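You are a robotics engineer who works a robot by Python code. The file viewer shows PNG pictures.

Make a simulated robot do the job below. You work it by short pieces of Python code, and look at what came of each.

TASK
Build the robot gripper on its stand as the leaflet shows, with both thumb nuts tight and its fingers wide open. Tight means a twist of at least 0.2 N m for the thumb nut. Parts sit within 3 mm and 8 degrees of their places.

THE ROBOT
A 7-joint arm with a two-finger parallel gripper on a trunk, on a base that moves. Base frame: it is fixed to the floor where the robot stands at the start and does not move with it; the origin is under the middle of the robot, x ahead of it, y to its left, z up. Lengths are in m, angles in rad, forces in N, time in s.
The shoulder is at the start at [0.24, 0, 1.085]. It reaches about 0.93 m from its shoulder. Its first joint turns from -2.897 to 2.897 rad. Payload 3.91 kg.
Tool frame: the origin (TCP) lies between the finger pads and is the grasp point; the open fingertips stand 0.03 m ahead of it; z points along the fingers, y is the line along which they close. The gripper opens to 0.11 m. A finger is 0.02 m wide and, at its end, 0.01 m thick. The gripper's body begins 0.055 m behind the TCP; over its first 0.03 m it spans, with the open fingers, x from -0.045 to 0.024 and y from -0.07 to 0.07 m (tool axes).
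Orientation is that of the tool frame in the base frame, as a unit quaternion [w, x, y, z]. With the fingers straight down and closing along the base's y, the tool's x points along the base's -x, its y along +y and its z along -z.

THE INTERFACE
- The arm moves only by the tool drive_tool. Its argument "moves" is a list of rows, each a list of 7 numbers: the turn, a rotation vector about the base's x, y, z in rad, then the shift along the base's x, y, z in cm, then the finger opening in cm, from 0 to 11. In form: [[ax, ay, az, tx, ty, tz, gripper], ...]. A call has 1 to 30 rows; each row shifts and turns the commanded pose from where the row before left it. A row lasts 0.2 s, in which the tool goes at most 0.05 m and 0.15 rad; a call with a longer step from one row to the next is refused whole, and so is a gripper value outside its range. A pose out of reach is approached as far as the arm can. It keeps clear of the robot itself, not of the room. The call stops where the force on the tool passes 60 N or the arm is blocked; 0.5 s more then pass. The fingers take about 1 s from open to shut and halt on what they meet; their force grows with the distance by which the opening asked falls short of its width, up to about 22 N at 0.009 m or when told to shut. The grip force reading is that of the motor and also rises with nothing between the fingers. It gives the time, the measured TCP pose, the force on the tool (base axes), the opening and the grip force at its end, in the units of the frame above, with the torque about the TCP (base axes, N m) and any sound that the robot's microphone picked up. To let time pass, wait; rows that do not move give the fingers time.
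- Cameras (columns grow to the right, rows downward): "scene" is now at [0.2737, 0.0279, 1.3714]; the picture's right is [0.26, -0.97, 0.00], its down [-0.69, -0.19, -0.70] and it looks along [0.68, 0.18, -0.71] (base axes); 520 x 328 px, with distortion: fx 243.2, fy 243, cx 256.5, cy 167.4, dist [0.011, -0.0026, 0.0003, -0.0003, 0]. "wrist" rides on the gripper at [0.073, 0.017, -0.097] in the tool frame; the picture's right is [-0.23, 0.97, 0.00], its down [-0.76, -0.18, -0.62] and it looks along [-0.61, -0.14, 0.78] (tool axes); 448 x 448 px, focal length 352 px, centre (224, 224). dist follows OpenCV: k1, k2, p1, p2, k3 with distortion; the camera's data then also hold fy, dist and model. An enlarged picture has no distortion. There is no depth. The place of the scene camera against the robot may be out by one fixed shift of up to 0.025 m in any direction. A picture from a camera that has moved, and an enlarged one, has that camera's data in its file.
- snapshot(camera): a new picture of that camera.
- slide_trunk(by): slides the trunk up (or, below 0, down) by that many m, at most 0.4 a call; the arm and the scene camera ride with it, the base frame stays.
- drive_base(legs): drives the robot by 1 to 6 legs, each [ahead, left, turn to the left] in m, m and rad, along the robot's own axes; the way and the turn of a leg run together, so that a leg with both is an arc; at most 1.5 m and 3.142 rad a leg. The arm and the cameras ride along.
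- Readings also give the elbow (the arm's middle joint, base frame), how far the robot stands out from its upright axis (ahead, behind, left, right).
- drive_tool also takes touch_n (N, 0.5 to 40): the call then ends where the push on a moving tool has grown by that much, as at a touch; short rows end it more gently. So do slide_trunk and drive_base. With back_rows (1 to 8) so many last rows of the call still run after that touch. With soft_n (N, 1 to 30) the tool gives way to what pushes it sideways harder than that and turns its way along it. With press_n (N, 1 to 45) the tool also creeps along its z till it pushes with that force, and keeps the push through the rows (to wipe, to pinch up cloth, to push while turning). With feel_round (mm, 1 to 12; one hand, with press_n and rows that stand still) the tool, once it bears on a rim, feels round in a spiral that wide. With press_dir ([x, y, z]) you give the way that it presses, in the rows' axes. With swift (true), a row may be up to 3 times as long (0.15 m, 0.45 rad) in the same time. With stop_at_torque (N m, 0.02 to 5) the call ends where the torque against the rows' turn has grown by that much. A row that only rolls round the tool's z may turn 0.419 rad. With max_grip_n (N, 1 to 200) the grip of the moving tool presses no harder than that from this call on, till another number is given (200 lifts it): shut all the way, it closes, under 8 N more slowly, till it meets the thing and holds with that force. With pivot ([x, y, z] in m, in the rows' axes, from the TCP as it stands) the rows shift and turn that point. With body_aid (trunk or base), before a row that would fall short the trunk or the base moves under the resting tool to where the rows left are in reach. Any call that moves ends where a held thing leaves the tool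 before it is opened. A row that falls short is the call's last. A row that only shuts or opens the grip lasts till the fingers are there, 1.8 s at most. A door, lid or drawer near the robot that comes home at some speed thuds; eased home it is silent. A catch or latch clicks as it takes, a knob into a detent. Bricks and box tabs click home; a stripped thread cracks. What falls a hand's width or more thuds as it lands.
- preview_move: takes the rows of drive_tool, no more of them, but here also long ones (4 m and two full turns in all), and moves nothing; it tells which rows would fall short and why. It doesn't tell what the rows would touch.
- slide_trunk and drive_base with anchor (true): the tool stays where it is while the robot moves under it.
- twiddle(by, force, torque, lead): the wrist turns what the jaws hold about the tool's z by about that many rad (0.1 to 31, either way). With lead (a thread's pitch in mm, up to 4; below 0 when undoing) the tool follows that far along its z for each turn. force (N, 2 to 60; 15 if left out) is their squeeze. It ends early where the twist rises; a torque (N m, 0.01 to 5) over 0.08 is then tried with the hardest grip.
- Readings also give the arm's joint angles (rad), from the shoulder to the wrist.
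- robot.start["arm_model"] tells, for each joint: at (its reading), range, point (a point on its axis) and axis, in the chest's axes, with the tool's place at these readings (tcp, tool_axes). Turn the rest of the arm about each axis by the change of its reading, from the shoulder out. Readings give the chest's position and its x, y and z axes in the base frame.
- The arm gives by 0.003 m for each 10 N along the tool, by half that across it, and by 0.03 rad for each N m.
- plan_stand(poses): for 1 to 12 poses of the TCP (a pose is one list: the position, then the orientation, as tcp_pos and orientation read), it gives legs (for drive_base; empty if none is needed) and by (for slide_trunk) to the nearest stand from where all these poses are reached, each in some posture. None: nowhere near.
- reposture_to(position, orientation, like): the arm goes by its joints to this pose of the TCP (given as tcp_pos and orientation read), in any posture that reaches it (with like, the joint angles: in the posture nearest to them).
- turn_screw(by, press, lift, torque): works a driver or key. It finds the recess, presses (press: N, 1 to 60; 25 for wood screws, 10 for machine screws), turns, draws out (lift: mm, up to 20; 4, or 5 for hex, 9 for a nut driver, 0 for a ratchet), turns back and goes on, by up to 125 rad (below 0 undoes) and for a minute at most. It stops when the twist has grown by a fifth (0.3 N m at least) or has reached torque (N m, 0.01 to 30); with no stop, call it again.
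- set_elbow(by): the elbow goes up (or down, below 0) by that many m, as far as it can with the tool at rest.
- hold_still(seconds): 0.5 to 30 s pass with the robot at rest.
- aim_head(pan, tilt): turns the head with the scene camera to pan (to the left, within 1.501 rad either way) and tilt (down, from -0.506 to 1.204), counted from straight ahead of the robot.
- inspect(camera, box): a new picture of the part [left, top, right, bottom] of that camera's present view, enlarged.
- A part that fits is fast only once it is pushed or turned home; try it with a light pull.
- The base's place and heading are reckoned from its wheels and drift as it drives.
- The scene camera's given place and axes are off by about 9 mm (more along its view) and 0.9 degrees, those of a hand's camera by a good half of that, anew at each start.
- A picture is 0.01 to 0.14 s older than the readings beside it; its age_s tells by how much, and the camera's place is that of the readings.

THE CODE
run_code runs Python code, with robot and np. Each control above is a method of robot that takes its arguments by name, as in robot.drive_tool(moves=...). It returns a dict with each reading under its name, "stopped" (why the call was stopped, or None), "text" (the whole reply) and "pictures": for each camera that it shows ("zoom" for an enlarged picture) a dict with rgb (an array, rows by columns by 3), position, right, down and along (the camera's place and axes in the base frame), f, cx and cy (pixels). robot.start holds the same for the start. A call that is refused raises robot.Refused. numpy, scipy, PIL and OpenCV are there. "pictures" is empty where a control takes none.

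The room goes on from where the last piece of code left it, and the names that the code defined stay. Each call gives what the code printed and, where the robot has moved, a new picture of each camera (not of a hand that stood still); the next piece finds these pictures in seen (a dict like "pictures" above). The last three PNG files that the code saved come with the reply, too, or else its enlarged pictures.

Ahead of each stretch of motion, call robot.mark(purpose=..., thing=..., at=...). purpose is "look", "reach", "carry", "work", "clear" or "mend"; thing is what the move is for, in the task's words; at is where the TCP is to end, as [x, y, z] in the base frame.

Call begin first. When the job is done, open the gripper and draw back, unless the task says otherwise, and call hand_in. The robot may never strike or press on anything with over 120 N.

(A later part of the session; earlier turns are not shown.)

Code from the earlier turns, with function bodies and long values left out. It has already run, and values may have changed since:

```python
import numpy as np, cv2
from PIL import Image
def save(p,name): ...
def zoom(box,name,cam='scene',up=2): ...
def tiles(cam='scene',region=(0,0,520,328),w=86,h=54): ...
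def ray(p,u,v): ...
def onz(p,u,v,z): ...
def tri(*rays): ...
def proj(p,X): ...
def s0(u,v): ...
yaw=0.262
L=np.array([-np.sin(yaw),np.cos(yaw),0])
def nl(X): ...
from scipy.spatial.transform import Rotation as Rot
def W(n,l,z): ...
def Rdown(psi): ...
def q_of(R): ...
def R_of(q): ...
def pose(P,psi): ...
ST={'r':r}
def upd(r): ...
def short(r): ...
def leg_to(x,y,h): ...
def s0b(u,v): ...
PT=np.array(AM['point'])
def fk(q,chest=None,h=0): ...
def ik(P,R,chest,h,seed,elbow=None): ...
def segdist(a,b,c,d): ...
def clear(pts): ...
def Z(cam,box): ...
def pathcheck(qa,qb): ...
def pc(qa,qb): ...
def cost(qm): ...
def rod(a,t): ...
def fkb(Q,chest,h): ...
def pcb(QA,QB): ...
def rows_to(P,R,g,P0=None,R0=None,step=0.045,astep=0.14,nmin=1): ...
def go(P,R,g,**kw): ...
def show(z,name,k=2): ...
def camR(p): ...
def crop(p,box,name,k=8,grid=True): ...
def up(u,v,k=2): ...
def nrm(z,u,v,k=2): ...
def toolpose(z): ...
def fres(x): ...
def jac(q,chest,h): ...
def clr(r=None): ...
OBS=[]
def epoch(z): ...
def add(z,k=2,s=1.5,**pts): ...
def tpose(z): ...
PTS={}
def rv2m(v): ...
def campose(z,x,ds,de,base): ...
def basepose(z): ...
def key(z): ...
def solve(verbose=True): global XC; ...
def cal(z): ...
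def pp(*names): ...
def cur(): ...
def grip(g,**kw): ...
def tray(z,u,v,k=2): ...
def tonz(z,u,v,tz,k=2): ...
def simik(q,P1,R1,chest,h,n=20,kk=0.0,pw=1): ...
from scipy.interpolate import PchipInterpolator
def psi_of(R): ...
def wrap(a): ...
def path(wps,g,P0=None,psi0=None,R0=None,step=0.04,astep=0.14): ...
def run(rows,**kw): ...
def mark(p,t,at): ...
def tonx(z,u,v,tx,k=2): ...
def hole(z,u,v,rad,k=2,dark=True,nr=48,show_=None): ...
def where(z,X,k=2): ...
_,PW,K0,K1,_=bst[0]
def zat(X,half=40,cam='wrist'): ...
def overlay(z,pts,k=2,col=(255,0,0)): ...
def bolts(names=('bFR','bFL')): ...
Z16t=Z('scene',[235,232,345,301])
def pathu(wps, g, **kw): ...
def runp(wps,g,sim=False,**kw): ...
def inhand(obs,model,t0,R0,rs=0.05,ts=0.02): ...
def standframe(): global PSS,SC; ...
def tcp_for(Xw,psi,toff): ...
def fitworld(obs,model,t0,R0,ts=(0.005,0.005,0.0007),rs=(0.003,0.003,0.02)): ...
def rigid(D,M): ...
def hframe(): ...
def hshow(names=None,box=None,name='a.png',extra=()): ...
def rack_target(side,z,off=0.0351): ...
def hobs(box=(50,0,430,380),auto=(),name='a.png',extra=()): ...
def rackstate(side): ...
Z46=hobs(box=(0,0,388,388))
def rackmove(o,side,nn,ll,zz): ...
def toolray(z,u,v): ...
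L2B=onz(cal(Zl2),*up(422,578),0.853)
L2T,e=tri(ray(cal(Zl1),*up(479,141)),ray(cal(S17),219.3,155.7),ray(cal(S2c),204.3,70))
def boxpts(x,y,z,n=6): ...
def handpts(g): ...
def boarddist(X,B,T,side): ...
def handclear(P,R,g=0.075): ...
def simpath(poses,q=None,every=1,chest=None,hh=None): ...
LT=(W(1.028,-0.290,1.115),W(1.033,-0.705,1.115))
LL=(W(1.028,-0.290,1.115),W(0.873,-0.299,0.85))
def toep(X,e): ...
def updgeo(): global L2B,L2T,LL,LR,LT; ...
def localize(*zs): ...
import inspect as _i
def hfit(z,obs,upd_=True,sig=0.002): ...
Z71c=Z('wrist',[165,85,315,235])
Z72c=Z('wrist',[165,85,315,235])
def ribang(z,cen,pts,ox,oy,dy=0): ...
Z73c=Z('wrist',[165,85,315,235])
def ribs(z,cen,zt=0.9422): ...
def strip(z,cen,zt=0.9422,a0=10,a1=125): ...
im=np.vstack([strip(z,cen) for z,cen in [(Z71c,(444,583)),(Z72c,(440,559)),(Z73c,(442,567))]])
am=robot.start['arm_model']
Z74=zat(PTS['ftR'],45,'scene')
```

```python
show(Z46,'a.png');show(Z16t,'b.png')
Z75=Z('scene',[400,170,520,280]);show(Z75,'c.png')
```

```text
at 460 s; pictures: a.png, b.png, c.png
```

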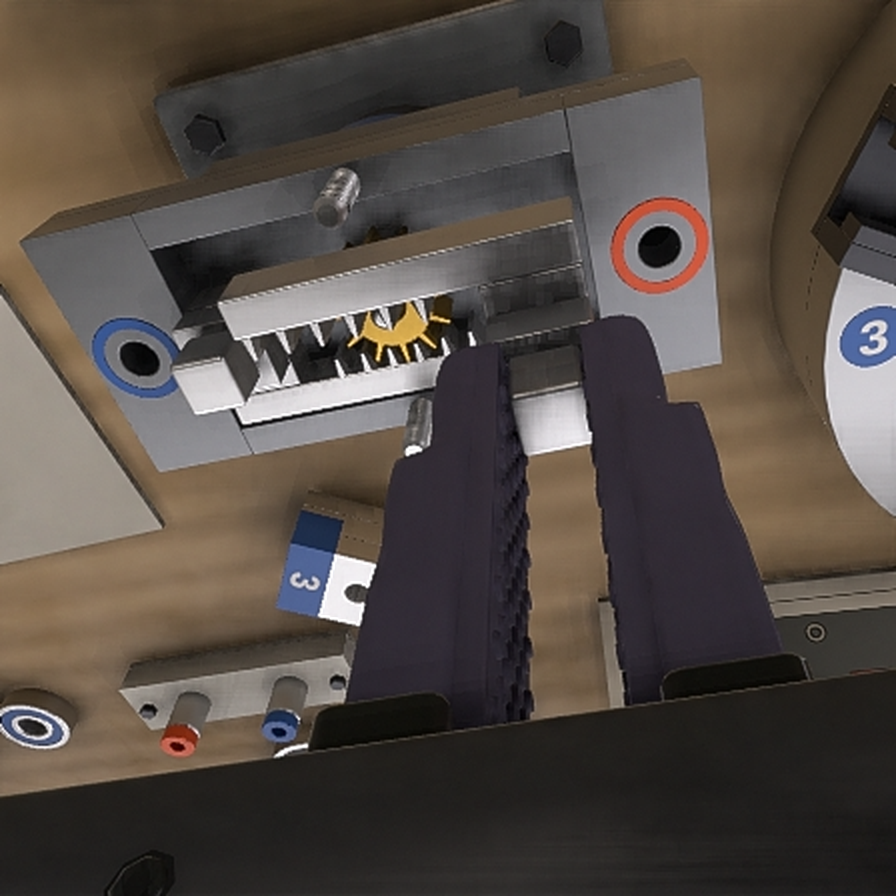

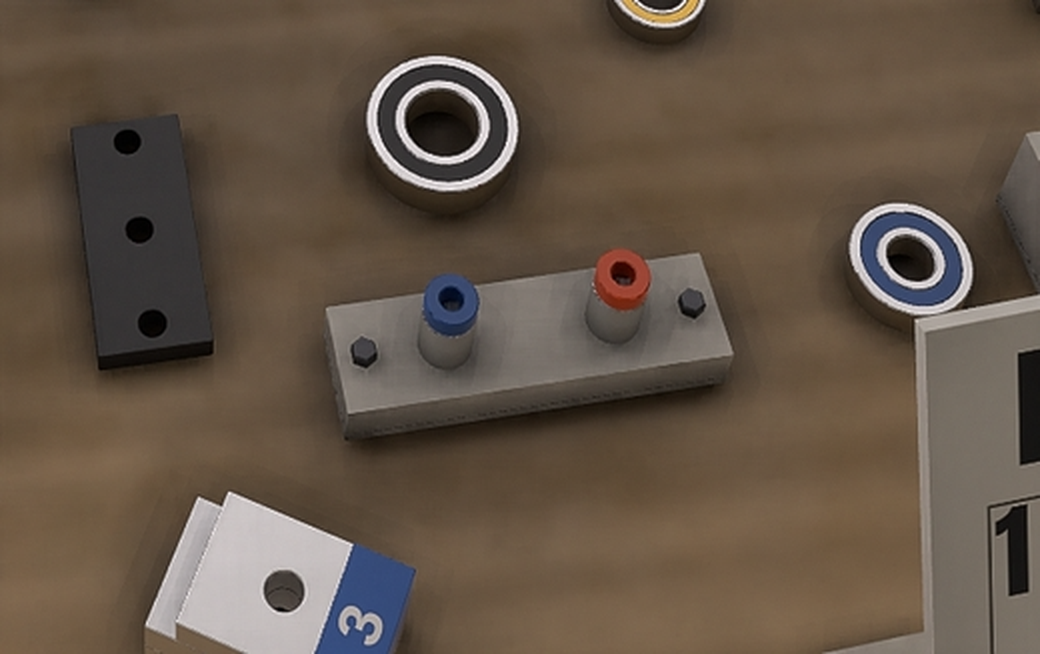

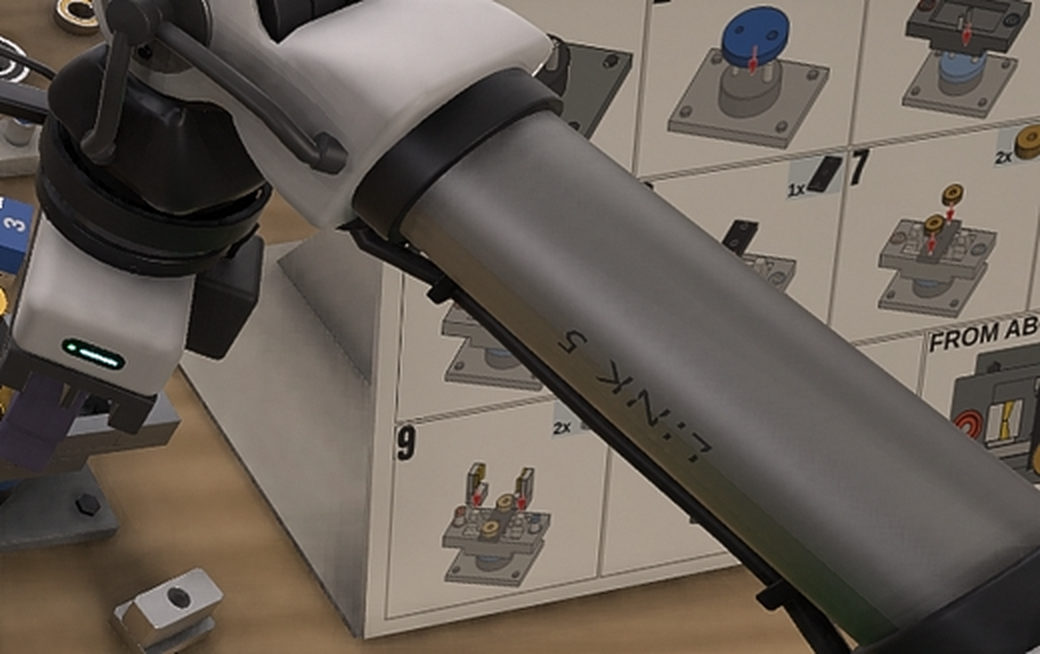

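```python
def Rlean(psi,a): return Rdown(yaw+psi)*Rot.from_rotvec([0,a,0])
def elbows(S,Wr,sw):
    a=np.linalg.norm(PT[3]-PT[1]);b=np.linalg.norm(PT[5]-PT[3]);d=np.linalg.norm(Wr-S)
    if d>a+b-0.003: return None
    x=(a*a-b*b+d*d)/(2*d);rr=np.sqrt(a*a-x*x);u=(Wr-S)/d;rt=np.cross(u,[0,0,1]);rt/=np.linalg.norm(rt);upv=np.cross(rt,u)
    return S+u*x+rr*(np.cos(sw)*rt+np.sin(sw)*upv)
print(np.linalg.norm(PT[3]-PT[1]),np.linalg.norm(PT[5]-PT[3]))
r=ST['r'];S0=fk(r['joint angles'],np.array(r['chest position']),r['robot x, y, heading'][2])[0][1];print(nl(S0))
def evalpose(X,psi,a,S,tz=0.022,sws=(0,0.6,1.2)):
    R=Rlean(psi,a);P=X-R.apply([0,0,tz]);Wr=P+R.apply([0,0,-0.205]);hc=handclear(P,R,0.03)
    out=[]
    for sw in sws:
        E=elbows(S,Wr,sw)
        out.append(None if E is None else round(min(segdist(E,Wr,*e) for e in (LT,LL)),3))
    return np.round(nl(Wr),3),round(np.linalg.norm(Wr-S),3),out,min(v[0] for v in hc.values()),min(v[1] for v in hc.values())
for nm in ('ftR','ftB'):
  X=PTS[nm]-[0,0,0.010]
  for psd in (-135,-110,-90,-60,90,120):
    for ad in (0,15,25,35):
        R=Rlean(np.radians(psd),np.radians(ad));s=1 if (R.apply([0,0,-1])@L)>=0 else -1
        print(nm,psd,s*ad,*evalpose(X,np.radians(psd),np.radians(s*ad),S0))
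```

```text
0.36170763055263294 0.36174869730242293
[0.612  0.1294 1.1689]
ftR -135 0 [ 1.154 -0.311  1.105] 0.701 [np.float64(0.03), np.float64(0.039), np.float64(0.056)] 0.097 0.084
ftR -135 -15 [ 1.195 -0.27   1.097] 0.71 [np.float64(0.082), np.float64(0.087), np.float64(0.1)] 0.073 0.126
ftR -135 -25 [ 1.222 -0.243  1.083] 0.72 [np.float64(0.123), np.float64(0.125), np.float64(0.132)] 0.058 0.143
ftR -135 -35 [ 1.246 -0.219  1.064] 0.731 [None, None, None] 0.023 0.162
ftR -110 0 [ 1.154 -0.311  1.105] 0.701 [np.float64(0.03), np.float64(0.039), np.float64(0.056)] 0.084 0.084
ftR -110 -15 [ 1.174 -0.256  1.097] 0.685 [np.float64(0.069), np.float64(0.077), np.float64(0.098)] 0.048 0.105
ftR -110 -25 [ 1.187 -0.221  1.083] 0.678 [np.float64(0.096), np.float64(0.102), np.float64(0.125)] 0.025 0.118
ftR -110 -35 [ 1.198 -0.189  1.064] 0.675 [np.float64(0.121), np.float64(0.126), np.float64(0.151)] 0.015 0.135
ftR -90 0 [ 1.154 -0.311  1.105] 0.701 [np.float64(0.03), np.float64(0.039), np.float64(0.056)] 0.076 0.084
ftR -90 -15 [ 1.154 -0.252  1.097] 0.667 [np.float64(0.061), np.float64(0.069), np.float64(0.09)] 0.043 0.091
ftR -90 -25 [ 1.154 -0.215  1.083] 0.648 [np.float64(0.085), np.float64(0.092), np.float64(0.114)] 0.021 0.101
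ftR -90 -35 [ 1.154 -0.181  1.064] 0.633 [np.float64(0.109), np.float64(0.114), np.float64(0.138)] 0.002 0.109
ftR -60 0 [ 1.154 -0.311  1.105] 0.701 [np.float64(0.03), np.float64(0.039), np.float64(0.056)] 0.096 0.084
ftR -60 -15 [ 1.124 -0.26   1.097] 0.648 [np.float64(0.045), np.float64(0.051), np.float64(0.07)] 0.081 0.059
ftR -60 -25 [ 1.106 -0.228  1.083] 0.616 [np.float64(0.066), np.float64(0.068), np.float64(0.083)] 0.071 0.06
ftR -60 -35 [ 1.089 -0.198  1.064] 0.588 [np.float64(0.088), np.float64(0.091), np.float64(0.104)] 0.061 0.077
ftR 90 0 [ 1.154 -0.311  1.105] 0.701 [np.float64(0.03), np.float64(0.039), np.float64(0.056)] 0.125 0.084
ftR 90 15 [ 1.154 -0.252  1.097] 0.667 [np.float64(0.061), np.float64(0.069), np.float64(0.09)] 0.094 0.09
ftR 90 25 [ 1.154 -0.215  1.083] 0.648 [np.float64(0.085), np.float64(0.092), np.float64(0.114)] 0.075 0.098
ftR 90 35 [ 1.154 -0.181  1.064] 0.633 [np.float64(0.109), np.float64(0.114), np.float64(0.138)] 0.056 0.097
ftR 120 0 [ 1.154 -0.311  1.105] 0.701 [np.float64(0.03), np.float64(0.039), np.float64(0.056)] 0.113 0.083
ftR 120 15 [ 1.124 -0.26   1.097] 0.648 [np.float64(0.045), np.float64(0.051), np.float64(0.07)] 0.089 0.058
ftR 120 25 [ 1.106 -0.228  1.083] 0.616 [np.float64(0.066), np.float64(0.068), np.float64(0.083)] 0.075 0.06
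ftR 120 35 [ 1.089 -0.198  1.064] 0.588 [np.float64(0.088), np.float64(0.091), np.float64(0.104)] 0.063 0.078
ftB -135 0 [ 1.154 -0.267  1.105] 0.674 [np.float64(0.051), np.float64(0.062), np.float64(0.082)] 0.053 0.085
ftB -135 -15 [ 1.195 -0.226  1.097] 0.687 [np.float64(0.097), np.float64(0.106), np.float64(0.128)] 0.032 0.133
ftB -135 -25 [ 1.222 -0.199  1.083] 0.698 [np.float64(0.129), np.float64(0.136), np.float64(0.156)] 0.021 0.153
ftB -135 -35 [ 1.246 -0.175  1.064] 0.711 [np.float64(0.166), np.float64(0.169), np.float64(0.184)] 0.005 0.171
ftB -110 0 [ 1.154 -0.267  1.105] 0.674 [np.float64(0.051), np.float64(0.062), np.float64(0.082)] 0.043 0.085
ftB -110 -15 [ 1.174 -0.212  1.097] 0.661 [np.float64(0.093), np.float64(0.103), np.float64(0.128)] 0.007 0.118
ftB -110 -25 [ 1.187 -0.177  1.083] 0.657 [np.float64(0.119), np.float64(0.129), np.float64(0.156)] 0.0 0.136
ftB -110 -35 [ 1.198 -0.145  1.064] 0.656 [np.float64(0.142), np.float64(0.151), np.float64(0.182)] 0.001 0.153
ftB -90 0 [ 1.154 -0.267  1.105] 0.674 [np.float64(0.051), np.float64(0.062), np.float64(0.082)] 0.036 0.085
ftB -90 -15 [ 1.154 -0.209  1.097] 0.642 [np.float64(0.088), np.float64(0.098), np.float64(0.121)] 0.008 0.103
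ftB -90 -25 [ 1.154 -0.171  1.083] 0.625 [np.float64(0.113), np.float64(0.122), np.float64(0.148)] 0.0 0.114
ftB -90 -35 [ 1.154 -0.137  1.064] 0.613 [np.float64(0.135), np.float64(0.144), np.float64(0.173)] 0.0 0.129
ftB -60 0 [ 1.154 -0.267  1.105] 0.674 [np.float64(0.051), np.float64(0.062), np.float64(0.082)] 0.069 0.085
ftB -60 -15 [ 1.124 -0.216  1.097] 0.622 [np.float64(0.076), np.float64(0.083), np.float64(0.102)] 0.049 0.079
ftB -60 -25 [ 1.106 -0.184  1.083] 0.591 [np.float64(0.099), np.float64(0.104), np.float64(0.12)] 0.038 0.092
ftB -60 -35 [ 1.089 -0.155  1.064] 0.565 [np.float64(0.121), np.float64(0.126), np.float64(0.143)] 0.029 0.095
ftB 90 0 [ 1.154 -0.267  1.105] 0.674 [np.float64(0.051), np.float64(0.062), np.float64(0.082)] 0.081 0.086
ftB 90 15 [ 1.154 -0.209  1.097] 0.642 [np.float64(0.088), np.float64(0.098), np.float64(0.121)] 0.053 0.101
ftB 90 25 [ 1.154 -0.171  1.083] 0.625 [np.float64(0.113), np.float64(0.122), np.float64(0.148)] 0.034 0.098
ftB 90 35 [ 1.154 -0.137  1.064] 0.613 [np.float64(0.135), np.float64(0.144), np.float64(0.173)] 0.016 0.102
ftB 120 0 [ 1.154 -0.267  1.105] 0.674 [np.float64(0.051), np.float64(0.062), np.float64(0.082)] 0.069 0.086
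ftB 120 15 [ 1.124 -0.216  1.097] 0.622 [np.float64(0.076), np.float64(0.083), np.float64(0.102)] 0.049 0.08
ftB 120 25 [ 1.106 -0.184  1.083] 0.591 [np.float64(0.099), np.float64(0.104), np.float64(0.12)] 0.038 0.092
ftB 120 35 [ 1.089 -0.155  1.064] 0.565 [np.float64(0.121), np.float64(0.126), np.float64(0.143)] 0.029 0.095
at 460 s; pictures: none, as the robot has not moved
```

```python
def pathL(wps,g,step=0.04,astep=0.135,start=None):
    """wps: (P,psi,lean)"""
    P0,R0=cur() if start is None else (start[0],Rlean(start[1],start[2]))
    if start is None:
        y=R0.apply([0,1,0]);ps0=wrap(np.arctan2(y[1],y[0])-np.pi/2-yaw);ps0=ST['psi']+wrap(ps0-ST['psi'])
        a0=(Rdown(yaw+ps0).inv()*R0).as_rotvec()[1]
    else: ps0,a0=start[1:]
    A=np.array([[*P0,ps0,a0]]+[[*p,s,a] for p,s,a in wps])
    ln=lambda B:np.maximum(np.linalg.norm(np.diff(B[:,:3],axis=0),axis=1)/step,np.linalg.norm(np.diff(B[:,3:],axis=0),axis=1)/astep)
    t=np.r_[0,np.cumsum(ln(A)+1e-6)];sp=PchipInterpolator(t,A) if len(t)>2 else (lambda s:A[0]+np.outer(s/t[-1],A[1]-A[0]))
    B=sp(np.linspace(0,t[-1],400));c=np.r_[0,np.cumsum(ln(B))];n=max(1,int(np.ceil(c[-1])))
    C=np.stack([np.interp(np.linspace(0,c[-1],n+1),c,B[:,i]) for i in range(5)],1)
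    tilt=(R0*Rlean(ps0,a0).inv()).as_rotvec()
    poses=[(C[i,:3],Rot.from_rotvec(tilt*(1-i/n))*Rlean(C[i,3],C[i,4])) for i in range(n+1)]
    gs=g if hasattr(g,'__len__') else [g]*n
    rows=[[*map(float,(b[1]*a[1].inv()).as_rotvec()),*map(float,(b[0]-a[0])*100),float(gs[min(i,len(gs)-1)])] for i,(a,b) in enumerate(zip(poses,poses[1:]))]
    return rows,poses
def runL(wps,g,sim=False,**kw):
    o={k:kw.pop(k) for k in ('step','astep','start') if k in kw}
    rows,poses=pathL(wps,g,**o)
    if sim:
        simpath(poses,every=sim)
        S=fk(ST['r']['joint angles'],np.array(ST['r']['chest position']),ST['r']['robot x, y, heading'][2])[0][1];w=[]
        for P,R in poses:
            Wr=P+R.apply([0,0,-0.205]);E=elbows(S,Wr,-0.1);w.append(9 if E is None else min(segdist(E,Wr,*e) for e in (LT,LL)))
        print('worst-case forearm',np.round(w,3));print(len(rows),robot.preview_move(moves=rows[:30])['text'] if 'start' not in o else '');return rows
    for i in range(0,len(rows),30):
        r=run(rows[i:i+30],**kw)
        if r['stopped']: break
    y=R_of(r['orientation']).apply([0,1,0]);ST['psi']=wps[-1][1]+wrap(np.arctan2(y[1],y[0])-np.pi/2-yaw-wps[-1][1]);return r
def tcpL(X,psi,a,toff): return np.array(X)-Rlean(psi,a).apply(toff)
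P,R=cur();ST['psi']=psi_of(R);print(np.degrees(ST['psi']))
D=np.radians;psF=D(-270);aR=D(28)
XR=PTS['ftR']-[0,0,0.009];PgR=tcpL(XR,psF,aR,[0,0,0.022]);print(nl(PgR))
wps=[(P+[0,0,0.035],ST['psi'],0),(W(1.0,-0.15,1.02),D(-175),D(4)),(W(1.09,-0.22,1.02),D(-235),D(20)),(W(1.148,-0.285,0.985),D(-266),D(28)),(PgR+[0,0,0.04],psF,aR)]
rows=runL(wps,3.6,sim=1)
```

```text
-125.15944502831238
[ 1.1537 -0.3009  0.8981]
[ 1.7   1.56 -1.47  2.   -1.53  1.67 -0.64] el [ 0.6  -0.23  1.17] tcp [ 0.952 -0.159  1.   ] [0.403 0.174 0.133] hand L/main 0.186 0.068
[ 1.69  1.59 -1.46  1.99 -1.5   1.66 -0.51] el [ 0.61 -0.23  1.18] tcp [ 0.959 -0.156  1.01 ] [0.402 0.178 0.135] hand L/main 0.188 0.066
[ 1.67  1.6  -1.46  1.97 -1.49  1.64 -0.37] el [ 0.61 -0.23  1.18] tcp [ 0.966 -0.153  1.014] [0.401 0.18  0.137] hand L/main 0.188 0.065
[ 1.66  1.62 -1.46  1.96 -1.48  1.63 -0.23] el [ 0.62 -0.23  1.19] tcp [ 0.973 -0.151  1.016] [0.399 0.18  0.139] hand L/main 0.183 0.065
[ 1.64  1.63 -1.47  1.95 -1.47  1.61 -0.1 ] el [ 0.62 -0.23  1.19] tcp [ 0.981 -0.15   1.018] [0.396 0.181 0.14 ] hand L/main 0.178 0.066
[ 1.63  1.64 -1.47  1.94 -1.47  1.59  0.04] el [ 0.63 -0.23  1.2 ] tcp [ 0.988 -0.149  1.019] [0.394 0.181 0.14 ] hand L/main 0.175 0.068
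[ 1.62  1.65 -1.48  1.93 -1.48  1.57  0.17] el [ 0.63 -0.23  1.2 ] tcp [ 0.996 -0.149  1.02 ] [0.391 0.18  0.139] hand L/main 0.174 0.069
[ 1.6   1.65 -1.49  1.91 -1.49  1.55  0.3 ] el [ 0.64 -0.23  1.2 ] tcp [ 1.005 -0.152  1.02 ] [0.389 0.179 0.137] hand L/main 0.171 0.066
[ 1.59  1.66 -1.49  1.89 -1.5   1.52  0.43] el [ 0.64 -0.23  1.2 ] tcp [ 1.014 -0.156  1.02 ] [0.386 0.176 0.133] hand L/main 0.161 0.059
[ 1.58  1.66 -1.5   1.87 -1.53  1.5   0.55] el [ 0.64 -0.23  1.2 ] tcp [ 1.025 -0.163  1.02 ] [0.384 0.173 0.127] hand L/main 0.146 0.053
[ 1.57  1.67 -1.51  1.85 -1.57  1.47  0.67] el [ 0.65 -0.23  1.21] tcp [ 1.035 -0.171  1.02 ] [0.38  0.169 0.121] hand L/main 0.131 0.046
[ 1.55  1.67 -1.52  1.83 -1.61  1.45  0.8 ] el [ 0.65 -0.23  1.21] tcp [ 1.047 -0.181  1.02 ] [0.376 0.166 0.115] hand L/main 0.115 0.041
[ 1.53  1.68 -1.53  1.81 -1.66  1.43  0.92] el [ 0.66 -0.23  1.21] tcp [ 1.059 -0.191  1.02 ] [0.371 0.163 0.11 ] hand L/main 0.103 0.036
[ 1.5   1.69 -1.54  1.77 -1.7   1.43  1.05] el [ 0.67 -0.22  1.21] tcp [ 1.071 -0.202  1.02 ] [0.364 0.16  0.105] hand L/main 0.094 0.032
[ 1.47  1.69 -1.56  1.73 -1.75  1.43  1.17] el [ 0.68 -0.22  1.21] tcp [ 1.083 -0.214  1.02 ] [0.354 0.157 0.102] hand L/main 0.09 0.03
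[ 1.42  1.7  -1.58  1.67 -1.79  1.44  1.29] el [ 0.7  -0.22  1.22] tcp [ 1.096 -0.225  1.02 ] [0.343 0.153 0.102] hand L/main 0.088 0.03
[ 1.37  1.7  -1.61  1.6  -1.84  1.46  1.41] el [ 0.72 -0.21  1.21] tcp [ 1.109 -0.238  1.016] [0.329 0.147 0.105] hand L/main 0.089 0.033
[ 1.31  1.7  -1.64  1.52 -1.88  1.48  1.51] el [ 0.74 -0.21  1.21] tcp [ 1.124 -0.253  1.01 ] [0.312 0.138 0.111] hand L/main 0.076 0.038
[ 1.24  1.69 -1.67  1.4  -1.92  1.49  1.6 ] el [ 0.76 -0.2   1.21] tcp [ 1.138 -0.27   0.999] [0.292 0.127 0.121] hand L/main 0.073 0.047
[ 1.17  1.65 -1.71  1.26 -1.94  1.49  1.65] el [ 0.79 -0.19  1.19] tcp [ 1.15  -0.29   0.976] [0.27  0.109 0.133] hand L/main 0.075 0.062
[ 1.13  1.6  -1.75  1.18 -1.97  1.45  1.67] el [ 0.8  -0.18  1.17] tcp [ 1.154 -0.301  0.938] [0.254 0.093 0.143] hand L/main 0.074 0.082
worst-case forearm [0.158 0.174 0.178 0.18  0.18  0.181 0.181 0.18  0.178 0.176 0.172 0.169
 0.165 0.162 0.158 0.153 0.148 0.141 0.131 0.119 0.103 0.091]
21 every row is in reach
at 460 s; pictures: scene, wrist
```

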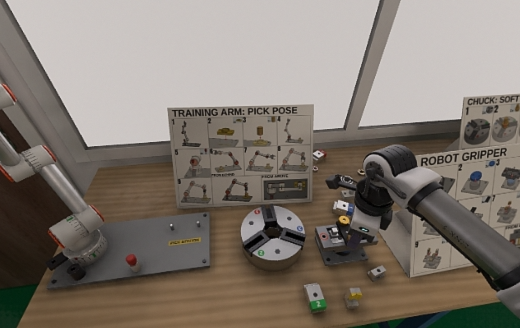

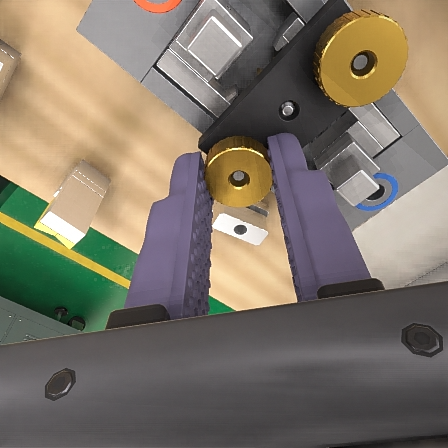

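```python
wps=[(P+[0,0,0.035],ST['psi'],0),(W(1.005,-0.14,1.015),D(-175),D(6)),(W(1.10,-0.195,1.01),D(-232),D(22)),(W(1.152,-0.275,0.98),D(-265),D(28)),(PgR+[0,0,0.04],psF,aR)]
rows=runL(wps,3.6,sim=1)
```

```text
[ 1.7   1.56 -1.47  2.   -1.53  1.67 -0.64] el [ 0.6  -0.23  1.17] tcp [ 0.952 -0.159  0.999] [0.403 0.174 0.133] hand L/main 0.185 0.068
[ 1.69  1.58 -1.46  1.99 -1.51  1.65 -0.5 ] el [ 0.61 -0.23  1.18] tcp [ 0.96  -0.154  1.007] [0.401 0.178 0.137] hand L/main 0.185 0.068
[ 1.67  1.59 -1.46  1.98 -1.49  1.63 -0.36] el [ 0.61 -0.23  1.18] tcp [ 0.968 -0.149  1.01 ] [0.398 0.18  0.141] hand L/main 0.183 0.069
[ 1.65  1.6  -1.47  1.97 -1.49  1.61 -0.22] el [ 0.62 -0.23  1.18] tcp [ 0.976 -0.145  1.012] [0.396 0.181 0.144] hand L/main 0.181 0.07
[ 1.64  1.61 -1.47  1.97 -1.48  1.59 -0.08] el [ 0.62 -0.23  1.19] tcp [ 0.984 -0.142  1.014] [0.393 0.183 0.147] hand L/main 0.176 0.072
[ 1.63  1.62 -1.47  1.96 -1.49  1.57  0.05] el [ 0.63 -0.23  1.19] tcp [ 0.992 -0.14   1.014] [0.39  0.184 0.148] hand L/main 0.172 0.075
[ 1.61  1.63 -1.48  1.95 -1.5   1.54  0.19] el [ 0.63 -0.23  1.19] tcp [ 1.    -0.139  1.015] [0.388 0.185 0.149] hand L/main 0.171 0.078
[ 1.6   1.63 -1.48  1.94 -1.51  1.52  0.32] el [ 0.64 -0.23  1.2 ] tcp [ 1.009 -0.141  1.015] [0.385 0.184 0.147] hand L/main 0.169 0.076
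[ 1.59  1.64 -1.49  1.93 -1.54  1.49  0.45] el [ 0.64 -0.23  1.2 ] tcp [ 1.02  -0.145  1.015] [0.382 0.182 0.144] hand L/main 0.154 0.071
[ 1.58  1.64 -1.5   1.91 -1.58  1.46  0.58] el [ 0.64 -0.23  1.2 ] tcp [ 1.031 -0.151  1.014] [0.379 0.18  0.14 ] hand L/main 0.137 0.066
[ 1.56  1.65 -1.51  1.9  -1.62  1.44  0.71] el [ 0.65 -0.23  1.2 ] tcp [ 1.044 -0.157  1.014] [0.374 0.178 0.137] hand L/main 0.121 0.062
[ 1.54  1.65 -1.52  1.88 -1.67  1.42  0.84] el [ 0.66 -0.23  1.2 ] tcp [ 1.056 -0.165  1.013] [0.368 0.176 0.134] hand L/main 0.104 0.059
[ 1.51  1.66 -1.53  1.85 -1.73  1.41  0.97] el [ 0.67 -0.23  1.2 ] tcp [ 1.07  -0.173  1.013] [0.361 0.174 0.131] hand L/main 0.087 0.057
[ 1.48  1.66 -1.55  1.82 -1.78  1.41  1.11] el [ 0.68 -0.22  1.2 ] tcp [ 1.083 -0.182  1.012] [0.351 0.171 0.13 ] hand L/main 0.074 0.057
[ 1.44  1.67 -1.57  1.77 -1.83  1.42  1.23] el [ 0.7  -0.22  1.2 ] tcp [ 1.096 -0.192  1.01 ] [0.34  0.168 0.13 ] hand L/main 0.066 0.057
[ 1.39  1.67 -1.59  1.71 -1.86  1.44  1.35] el [ 0.71 -0.22  1.21] tcp [ 1.109 -0.203  1.009] [0.328 0.163 0.131] hand L/main 0.061 0.059
[ 1.34  1.67 -1.61  1.63 -1.9   1.47  1.45] el [ 0.73 -0.21  1.2 ] tcp [ 1.122 -0.218  1.005] [0.314 0.155 0.131] hand L/main 0.066 0.059
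[ 1.28  1.67 -1.64  1.53 -1.93  1.49  1.54] el [ 0.75 -0.2   1.2 ] tcp [ 1.134 -0.235  1.   ] [0.299 0.145 0.133] hand L/main 0.055 0.061
[ 1.22  1.66 -1.67  1.41 -1.95  1.5   1.61] el [ 0.77 -0.2   1.2 ] tcp [ 1.146 -0.256  0.991] [0.283 0.132 0.136] hand L/main 0.056 0.063
[ 1.16  1.63 -1.7   1.27 -1.96  1.5   1.65] el [ 0.79 -0.19  1.19] tcp [ 1.153 -0.282  0.972] [0.266 0.112 0.139] hand L/main 0.066 0.068
[ 1.14  1.58 -1.73  1.18 -1.99  1.46  1.67] el [ 0.8  -0.18  1.17] tcp [ 1.154 -0.301  0.938] [0.253 0.092 0.143] hand L/main 0.074 0.082
worst-case forearm [0.158 0.174 0.178 0.18  0.181 0.183 0.184 0.185 0.183 0.181 0.179 0.177
 0.175 0.172 0.168 0.164 0.158 0.15  0.139 0.125 0.107 0.091]
21 every row is in reach
at 460 s; pictures: scene, wrist
```

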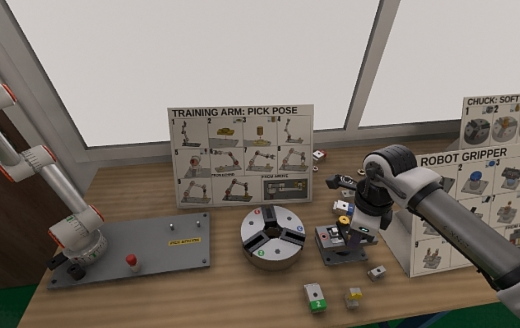

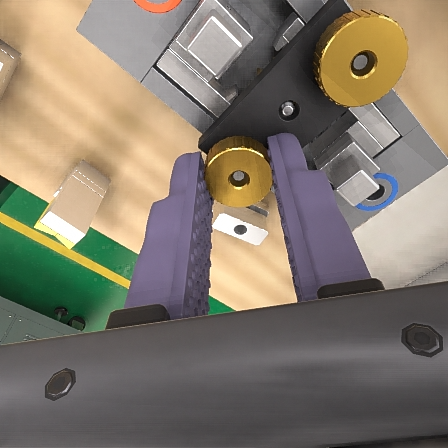

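```python
mark('clear','thumb nut (second)',P+[0,0,0.035])
r=grip(3.4)
mark('reach','red fitting',PgR)
r=runL(wps,[3.4]*4+[2.8])
Z76=zat(PTS['ftR'],70);Image.fromarray(overlay(Z76,[PTS[k] for k in('ftR','ftB','rkR','rkL')])).save('a.png');print([where(Z76,PTS[k]) for k in('ftR','ftB','rkR','rkL')])
```

```text
t 460.8 stop: None | tcp [0.9607 0.0932 0.9609] nl [ 0.9521 -0.1588  0.9609] q [-0.001, 0.82, 0.572, -0.002] F [-0.5, -0.9, -1.1] M [0.03, 0.0, 0.06] grip 0.0334 0.1
   joints [1.705, 1.494, -1.532, 2.005, -1.623, 1.641, -0.66] elbow [ 0.5988 -0.2319  1.1451] base [0.3298, 0.2232, 0.264] trunk [-0.685, -0.003]
   >> mean force: [0.11, -0.28, 0.23]
   >> joints allow a turn about the tool's z of: [3.665, -2.269]
t 465.4 stop: None | tcp [1.1915 0.0085 0.9368] nl [ 1.153  -0.3004  0.9368] q [0.145, 0.77, -0.591, 0.192] F [-0.3, 0.1, -0.4] M [0.01, 0.0, 0.02] grip 0.0285 0.0
   joints [1.145, 1.52, -1.621, 1.178, -2.086, 1.529, 1.637] elbow [ 0.7907 -0.1839  1.1457] base [0.3298, 0.2232, 0.264] trunk [-0.677, 0.005]
   >> joints allow a turn about the tool's z of: [1.745, -4.712]
   clear [0.243 0.089 0.142]
[array([448.148 , 445.0578]), array([ 559.5842, 1033.2385]), array([414.1177, 161.9824]), array([ 607.617 , 1193.5696])]
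at 465 s; pictures: scene, wrist, a.png
```

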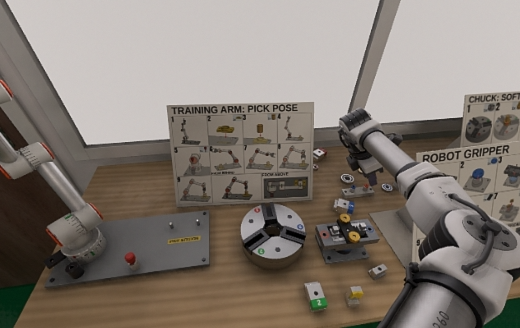

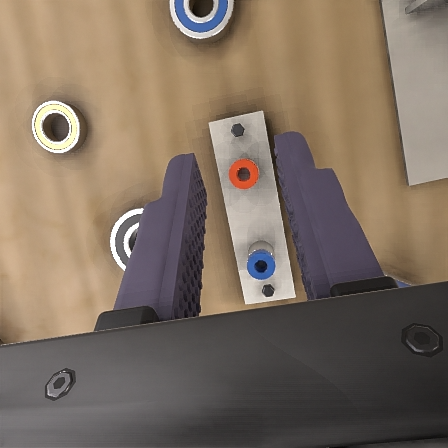

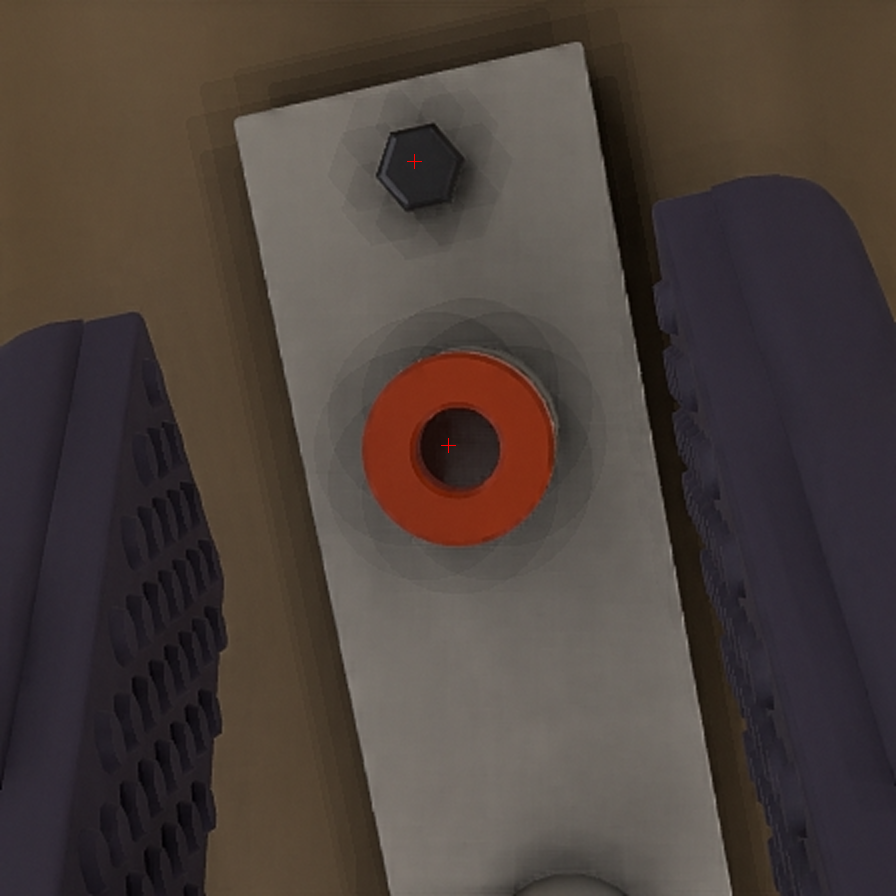

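```python
Z76b=zat(PTS['ftB'],45);Image.fromarray(overlay(Z76b,[PTS[k] for k in('ftB','rkL')])).save('a.png');print([where(Z76b,PTS[k]) for k in('ftB','rkL')])
h=hole(Z76,457,450,46);print(h)
Z76s=Z('scene',[320,100,470,200]);show(Z76s,'b.png')
rows=runL([(PgR,psF,aR)],2.8,step=0.015,sim=1)
```

```text
[array([452.3844, 452.4036]), array([527.1039, 701.8139])]
((459.8609313964844, 451.486572265625), (79.4, 90.4, 0.72))
[ 1.14  1.51 -1.64  1.17 -2.09  1.51  1.65] el [ 0.79 -0.18  1.14] tcp [ 1.153 -0.301  0.924] [0.241 0.09  0.145] hand L/main 0.072 0.085
[ 1.14  1.5  -1.66  1.16 -2.09  1.49  1.65] el [ 0.79 -0.18  1.13] tcp [ 1.153 -0.301  0.911] [0.238 0.091 0.149] hand L/main 0.071 0.09
[ 1.13  1.49 -1.68  1.15 -2.1   1.47  1.66] el [ 0.8  -0.18  1.13] tcp [ 1.154 -0.301  0.898] [0.236 0.092 0.153] hand L/main 0.069 0.097
worst-case forearm [0.09  0.09  0.092 0.093]
3 every row is in reach
at 465 s; pictures: scene, wrist, a.png, b.png
```

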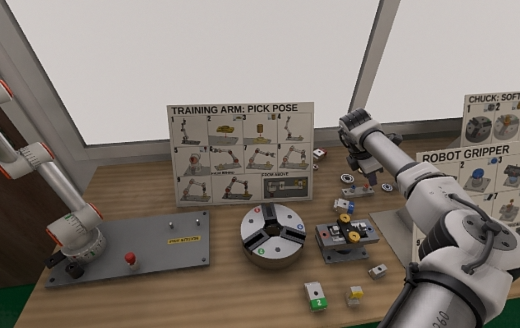

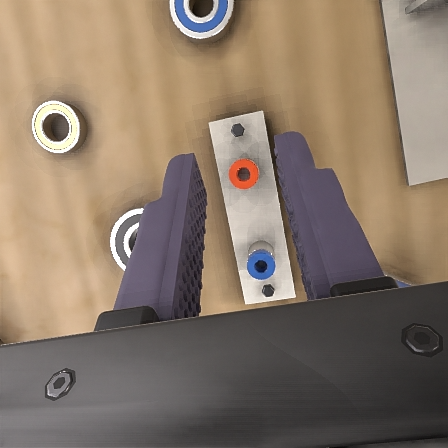

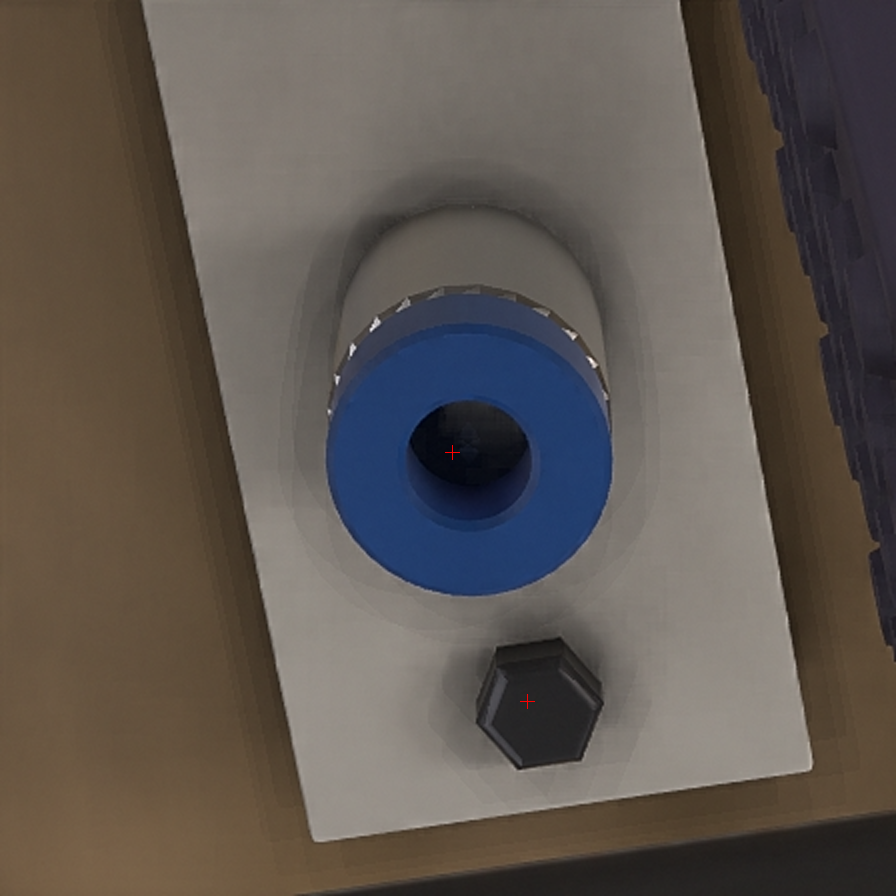

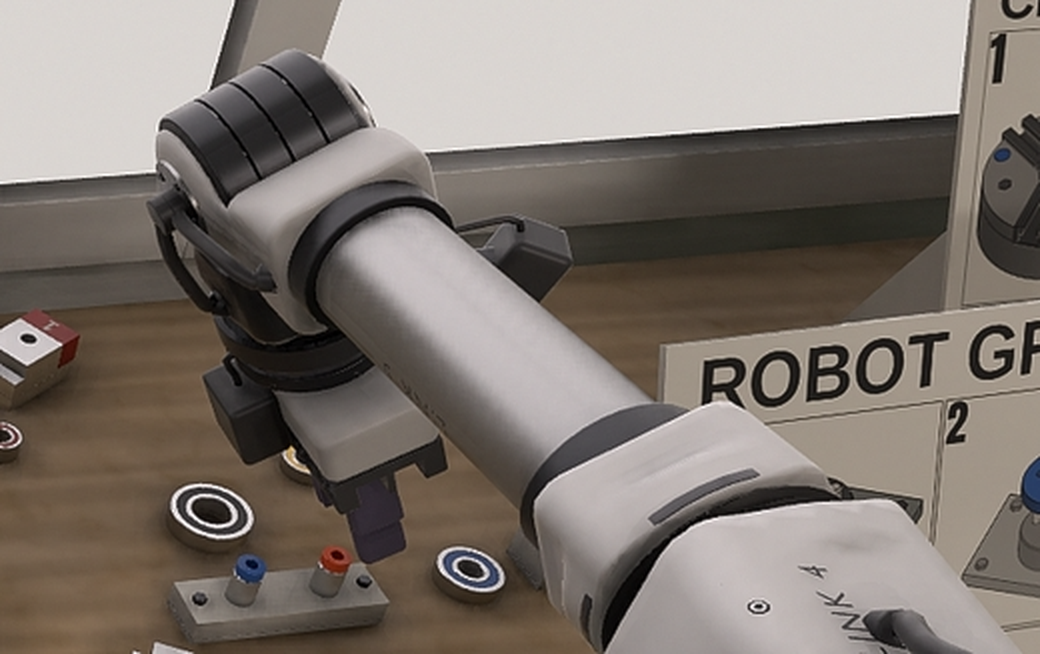

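```python
add(Z76,s=1.0,ftR=(457,450),rkR=(420,166));add(Z76b,s=1.0,ftB=(469,464),rkL=(540,712));localize(Z76)
print('dia',np.linalg.norm(onz(cal(Z76),*up(362,450),0.887)-onz(cal(Z76),*up(554,450),0.887)))
r=runL([(PgR,psF,aR)],2.8,step=0.014)
Z77=zat(PTS['ftR'],70);Image.fromarray(overlay(Z77,[PTS[k] for k in('ftR','rkR')])).save('a.png');print([where(Z77,PTS[k]) for k in('ftR','rkR')])
P,R=cur();print(R.inv().apply(PTS['ftR']-P)*1000)
```

```text
loc [ 0.0008 -0.0003 -0.0007  0.0001  0.0013 -0.0016] [-0.1  0.4  1.2 -0.2 -1.5 -0.4  0.8  0.3]
dia 0.013538192093332638
t 466.5 stop: None | tcp [1.192  0.0074 0.9   ] nl [ 1.1532 -0.3016  0.9   ] q [0.146, 0.77, -0.59, 0.193] F [-0.1, 0.5, -0.1] M [-0.03, 0.01, 0.01] grip 0.0285 0.0
   joints [1.136, 1.473, -1.655, 1.157, -2.119, 1.48, 1.651] elbow [ 0.7922 -0.18    1.125 ] base [0.3298, 0.2232, 0.264] trunk [-0.677, 0.005]
   >> joints allow a turn about the tool's z of: [1.571, -4.712]
   clear [0.235 0.091 0.151]
[array([446.1061, 447.5643]), array([408.5281,  85.8353])]
[ 2.8593 -0.5153 15.533 ]
at 466 s; pictures: scene, wrist, a.png
```

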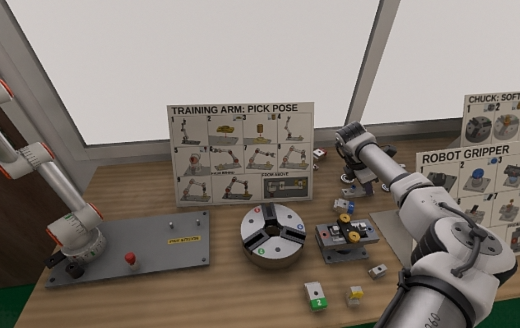

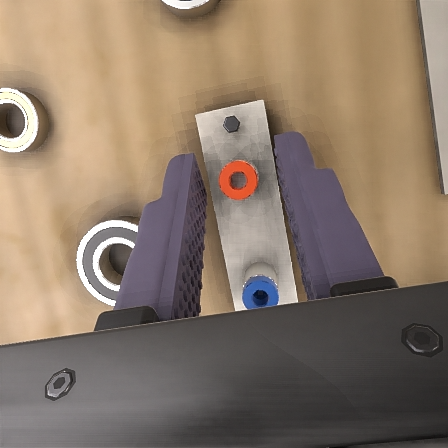

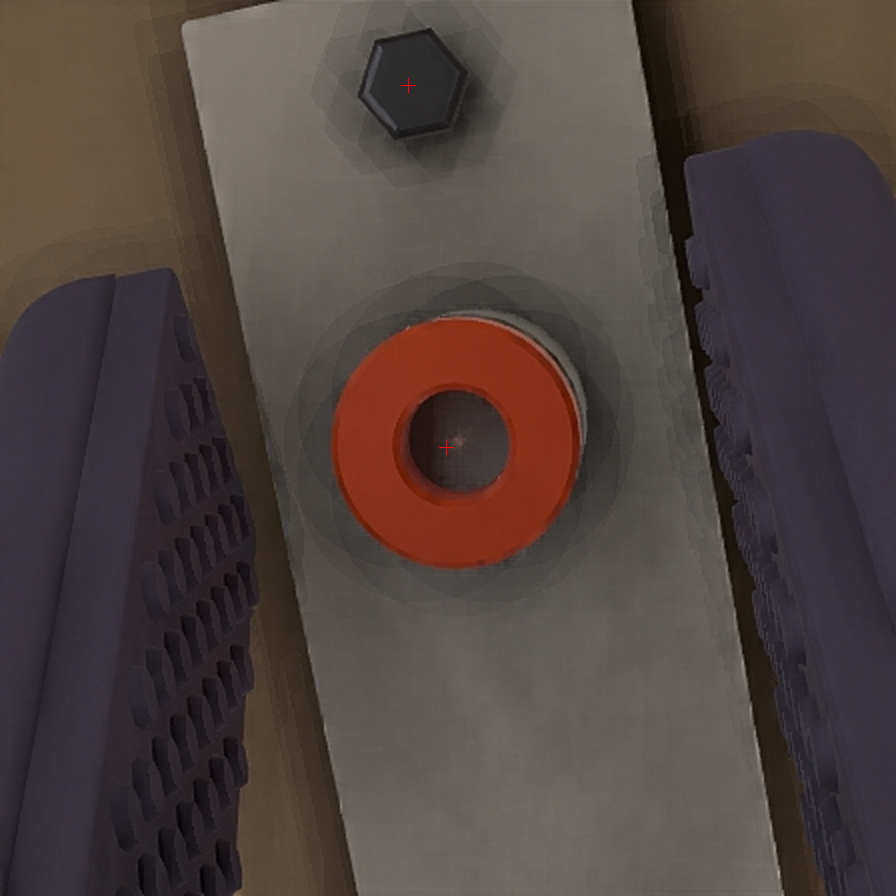

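```python
add(Z77,s=1.0,ftR=(455,444),rkR=(413,84));localize(Z77)
P,R=cur();FT0=R.inv().apply(PTS['ftR']-P);FAX=R.inv().apply([0,0,-1.]);print(FT0*1000,FAX)
r=grip(0)
Z78=Z('wrist',[185,125,295,235])
mark('carry','red fitting',PTS['HR']+[0,0,0.033])
r=run([[0,0,0,0,0,v,0] for v in (0.3,0.6,1,1.5,2)])
Z79=Z('wrist',[185,125,295,235]);show(Z78,'a.png');show(Z79,'b.png')
Z79s=zat(PTS['ftR']+[0,0,0.04],25,'scene');show(Z79s,'c.png')
```

```text
loc [ 0.0004  0.0002  0.0003 -0.0002  0.0011 -0.0012] [-1.4  0.3  1.5 -0.3]
[ 2.7856 -0.1023 15.8366] [-0.4695  0.0021  0.8829]
t 467.2 stop: None | tcp [1.1923 0.0091 0.8993] nl [ 1.154  -0.3     0.8993] q [0.149, 0.771, -0.589, 0.19] F [0.7, -0.2, 1.5] M [0.0, -0.01, 0.03] grip 0.0131 22.0
   joints [1.131, 1.473, -1.655, 1.15, -2.115, 1.485, 1.646] elbow [ 0.7977 -0.18    1.1229] base [0.3298, 0.2232, 0.264] trunk [-0.677, 0.005]
   >> mean force: [-0.01, -0.26, 0.08]
   >> joints allow a turn about the tool's z of: [1.571, -4.712]
t 468.8 stop: None | tcp [1.1924 0.0081 0.9534] nl [ 1.1538 -0.301   0.9534] q [0.149, 0.771, -0.589, 0.19] F [0.3, 0.4, 0.6] M [-0.02, 0.0, -0.02] grip 0.0131 21.9
   joints [1.14, 1.546, -1.609, 1.175, -2.066, 1.552, 1.62] elbow [ 0.7939 -0.1826  1.1506] base [0.3298, 0.2232, 0.264] trunk [-0.677, 0.005]
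   >> joints allow a turn about the tool's z of: [1.745, -4.712]
   clear [0.246 0.093 0.14 ]
at 469 s; pictures: scene, wrist, a.png, b.png, c.png
```

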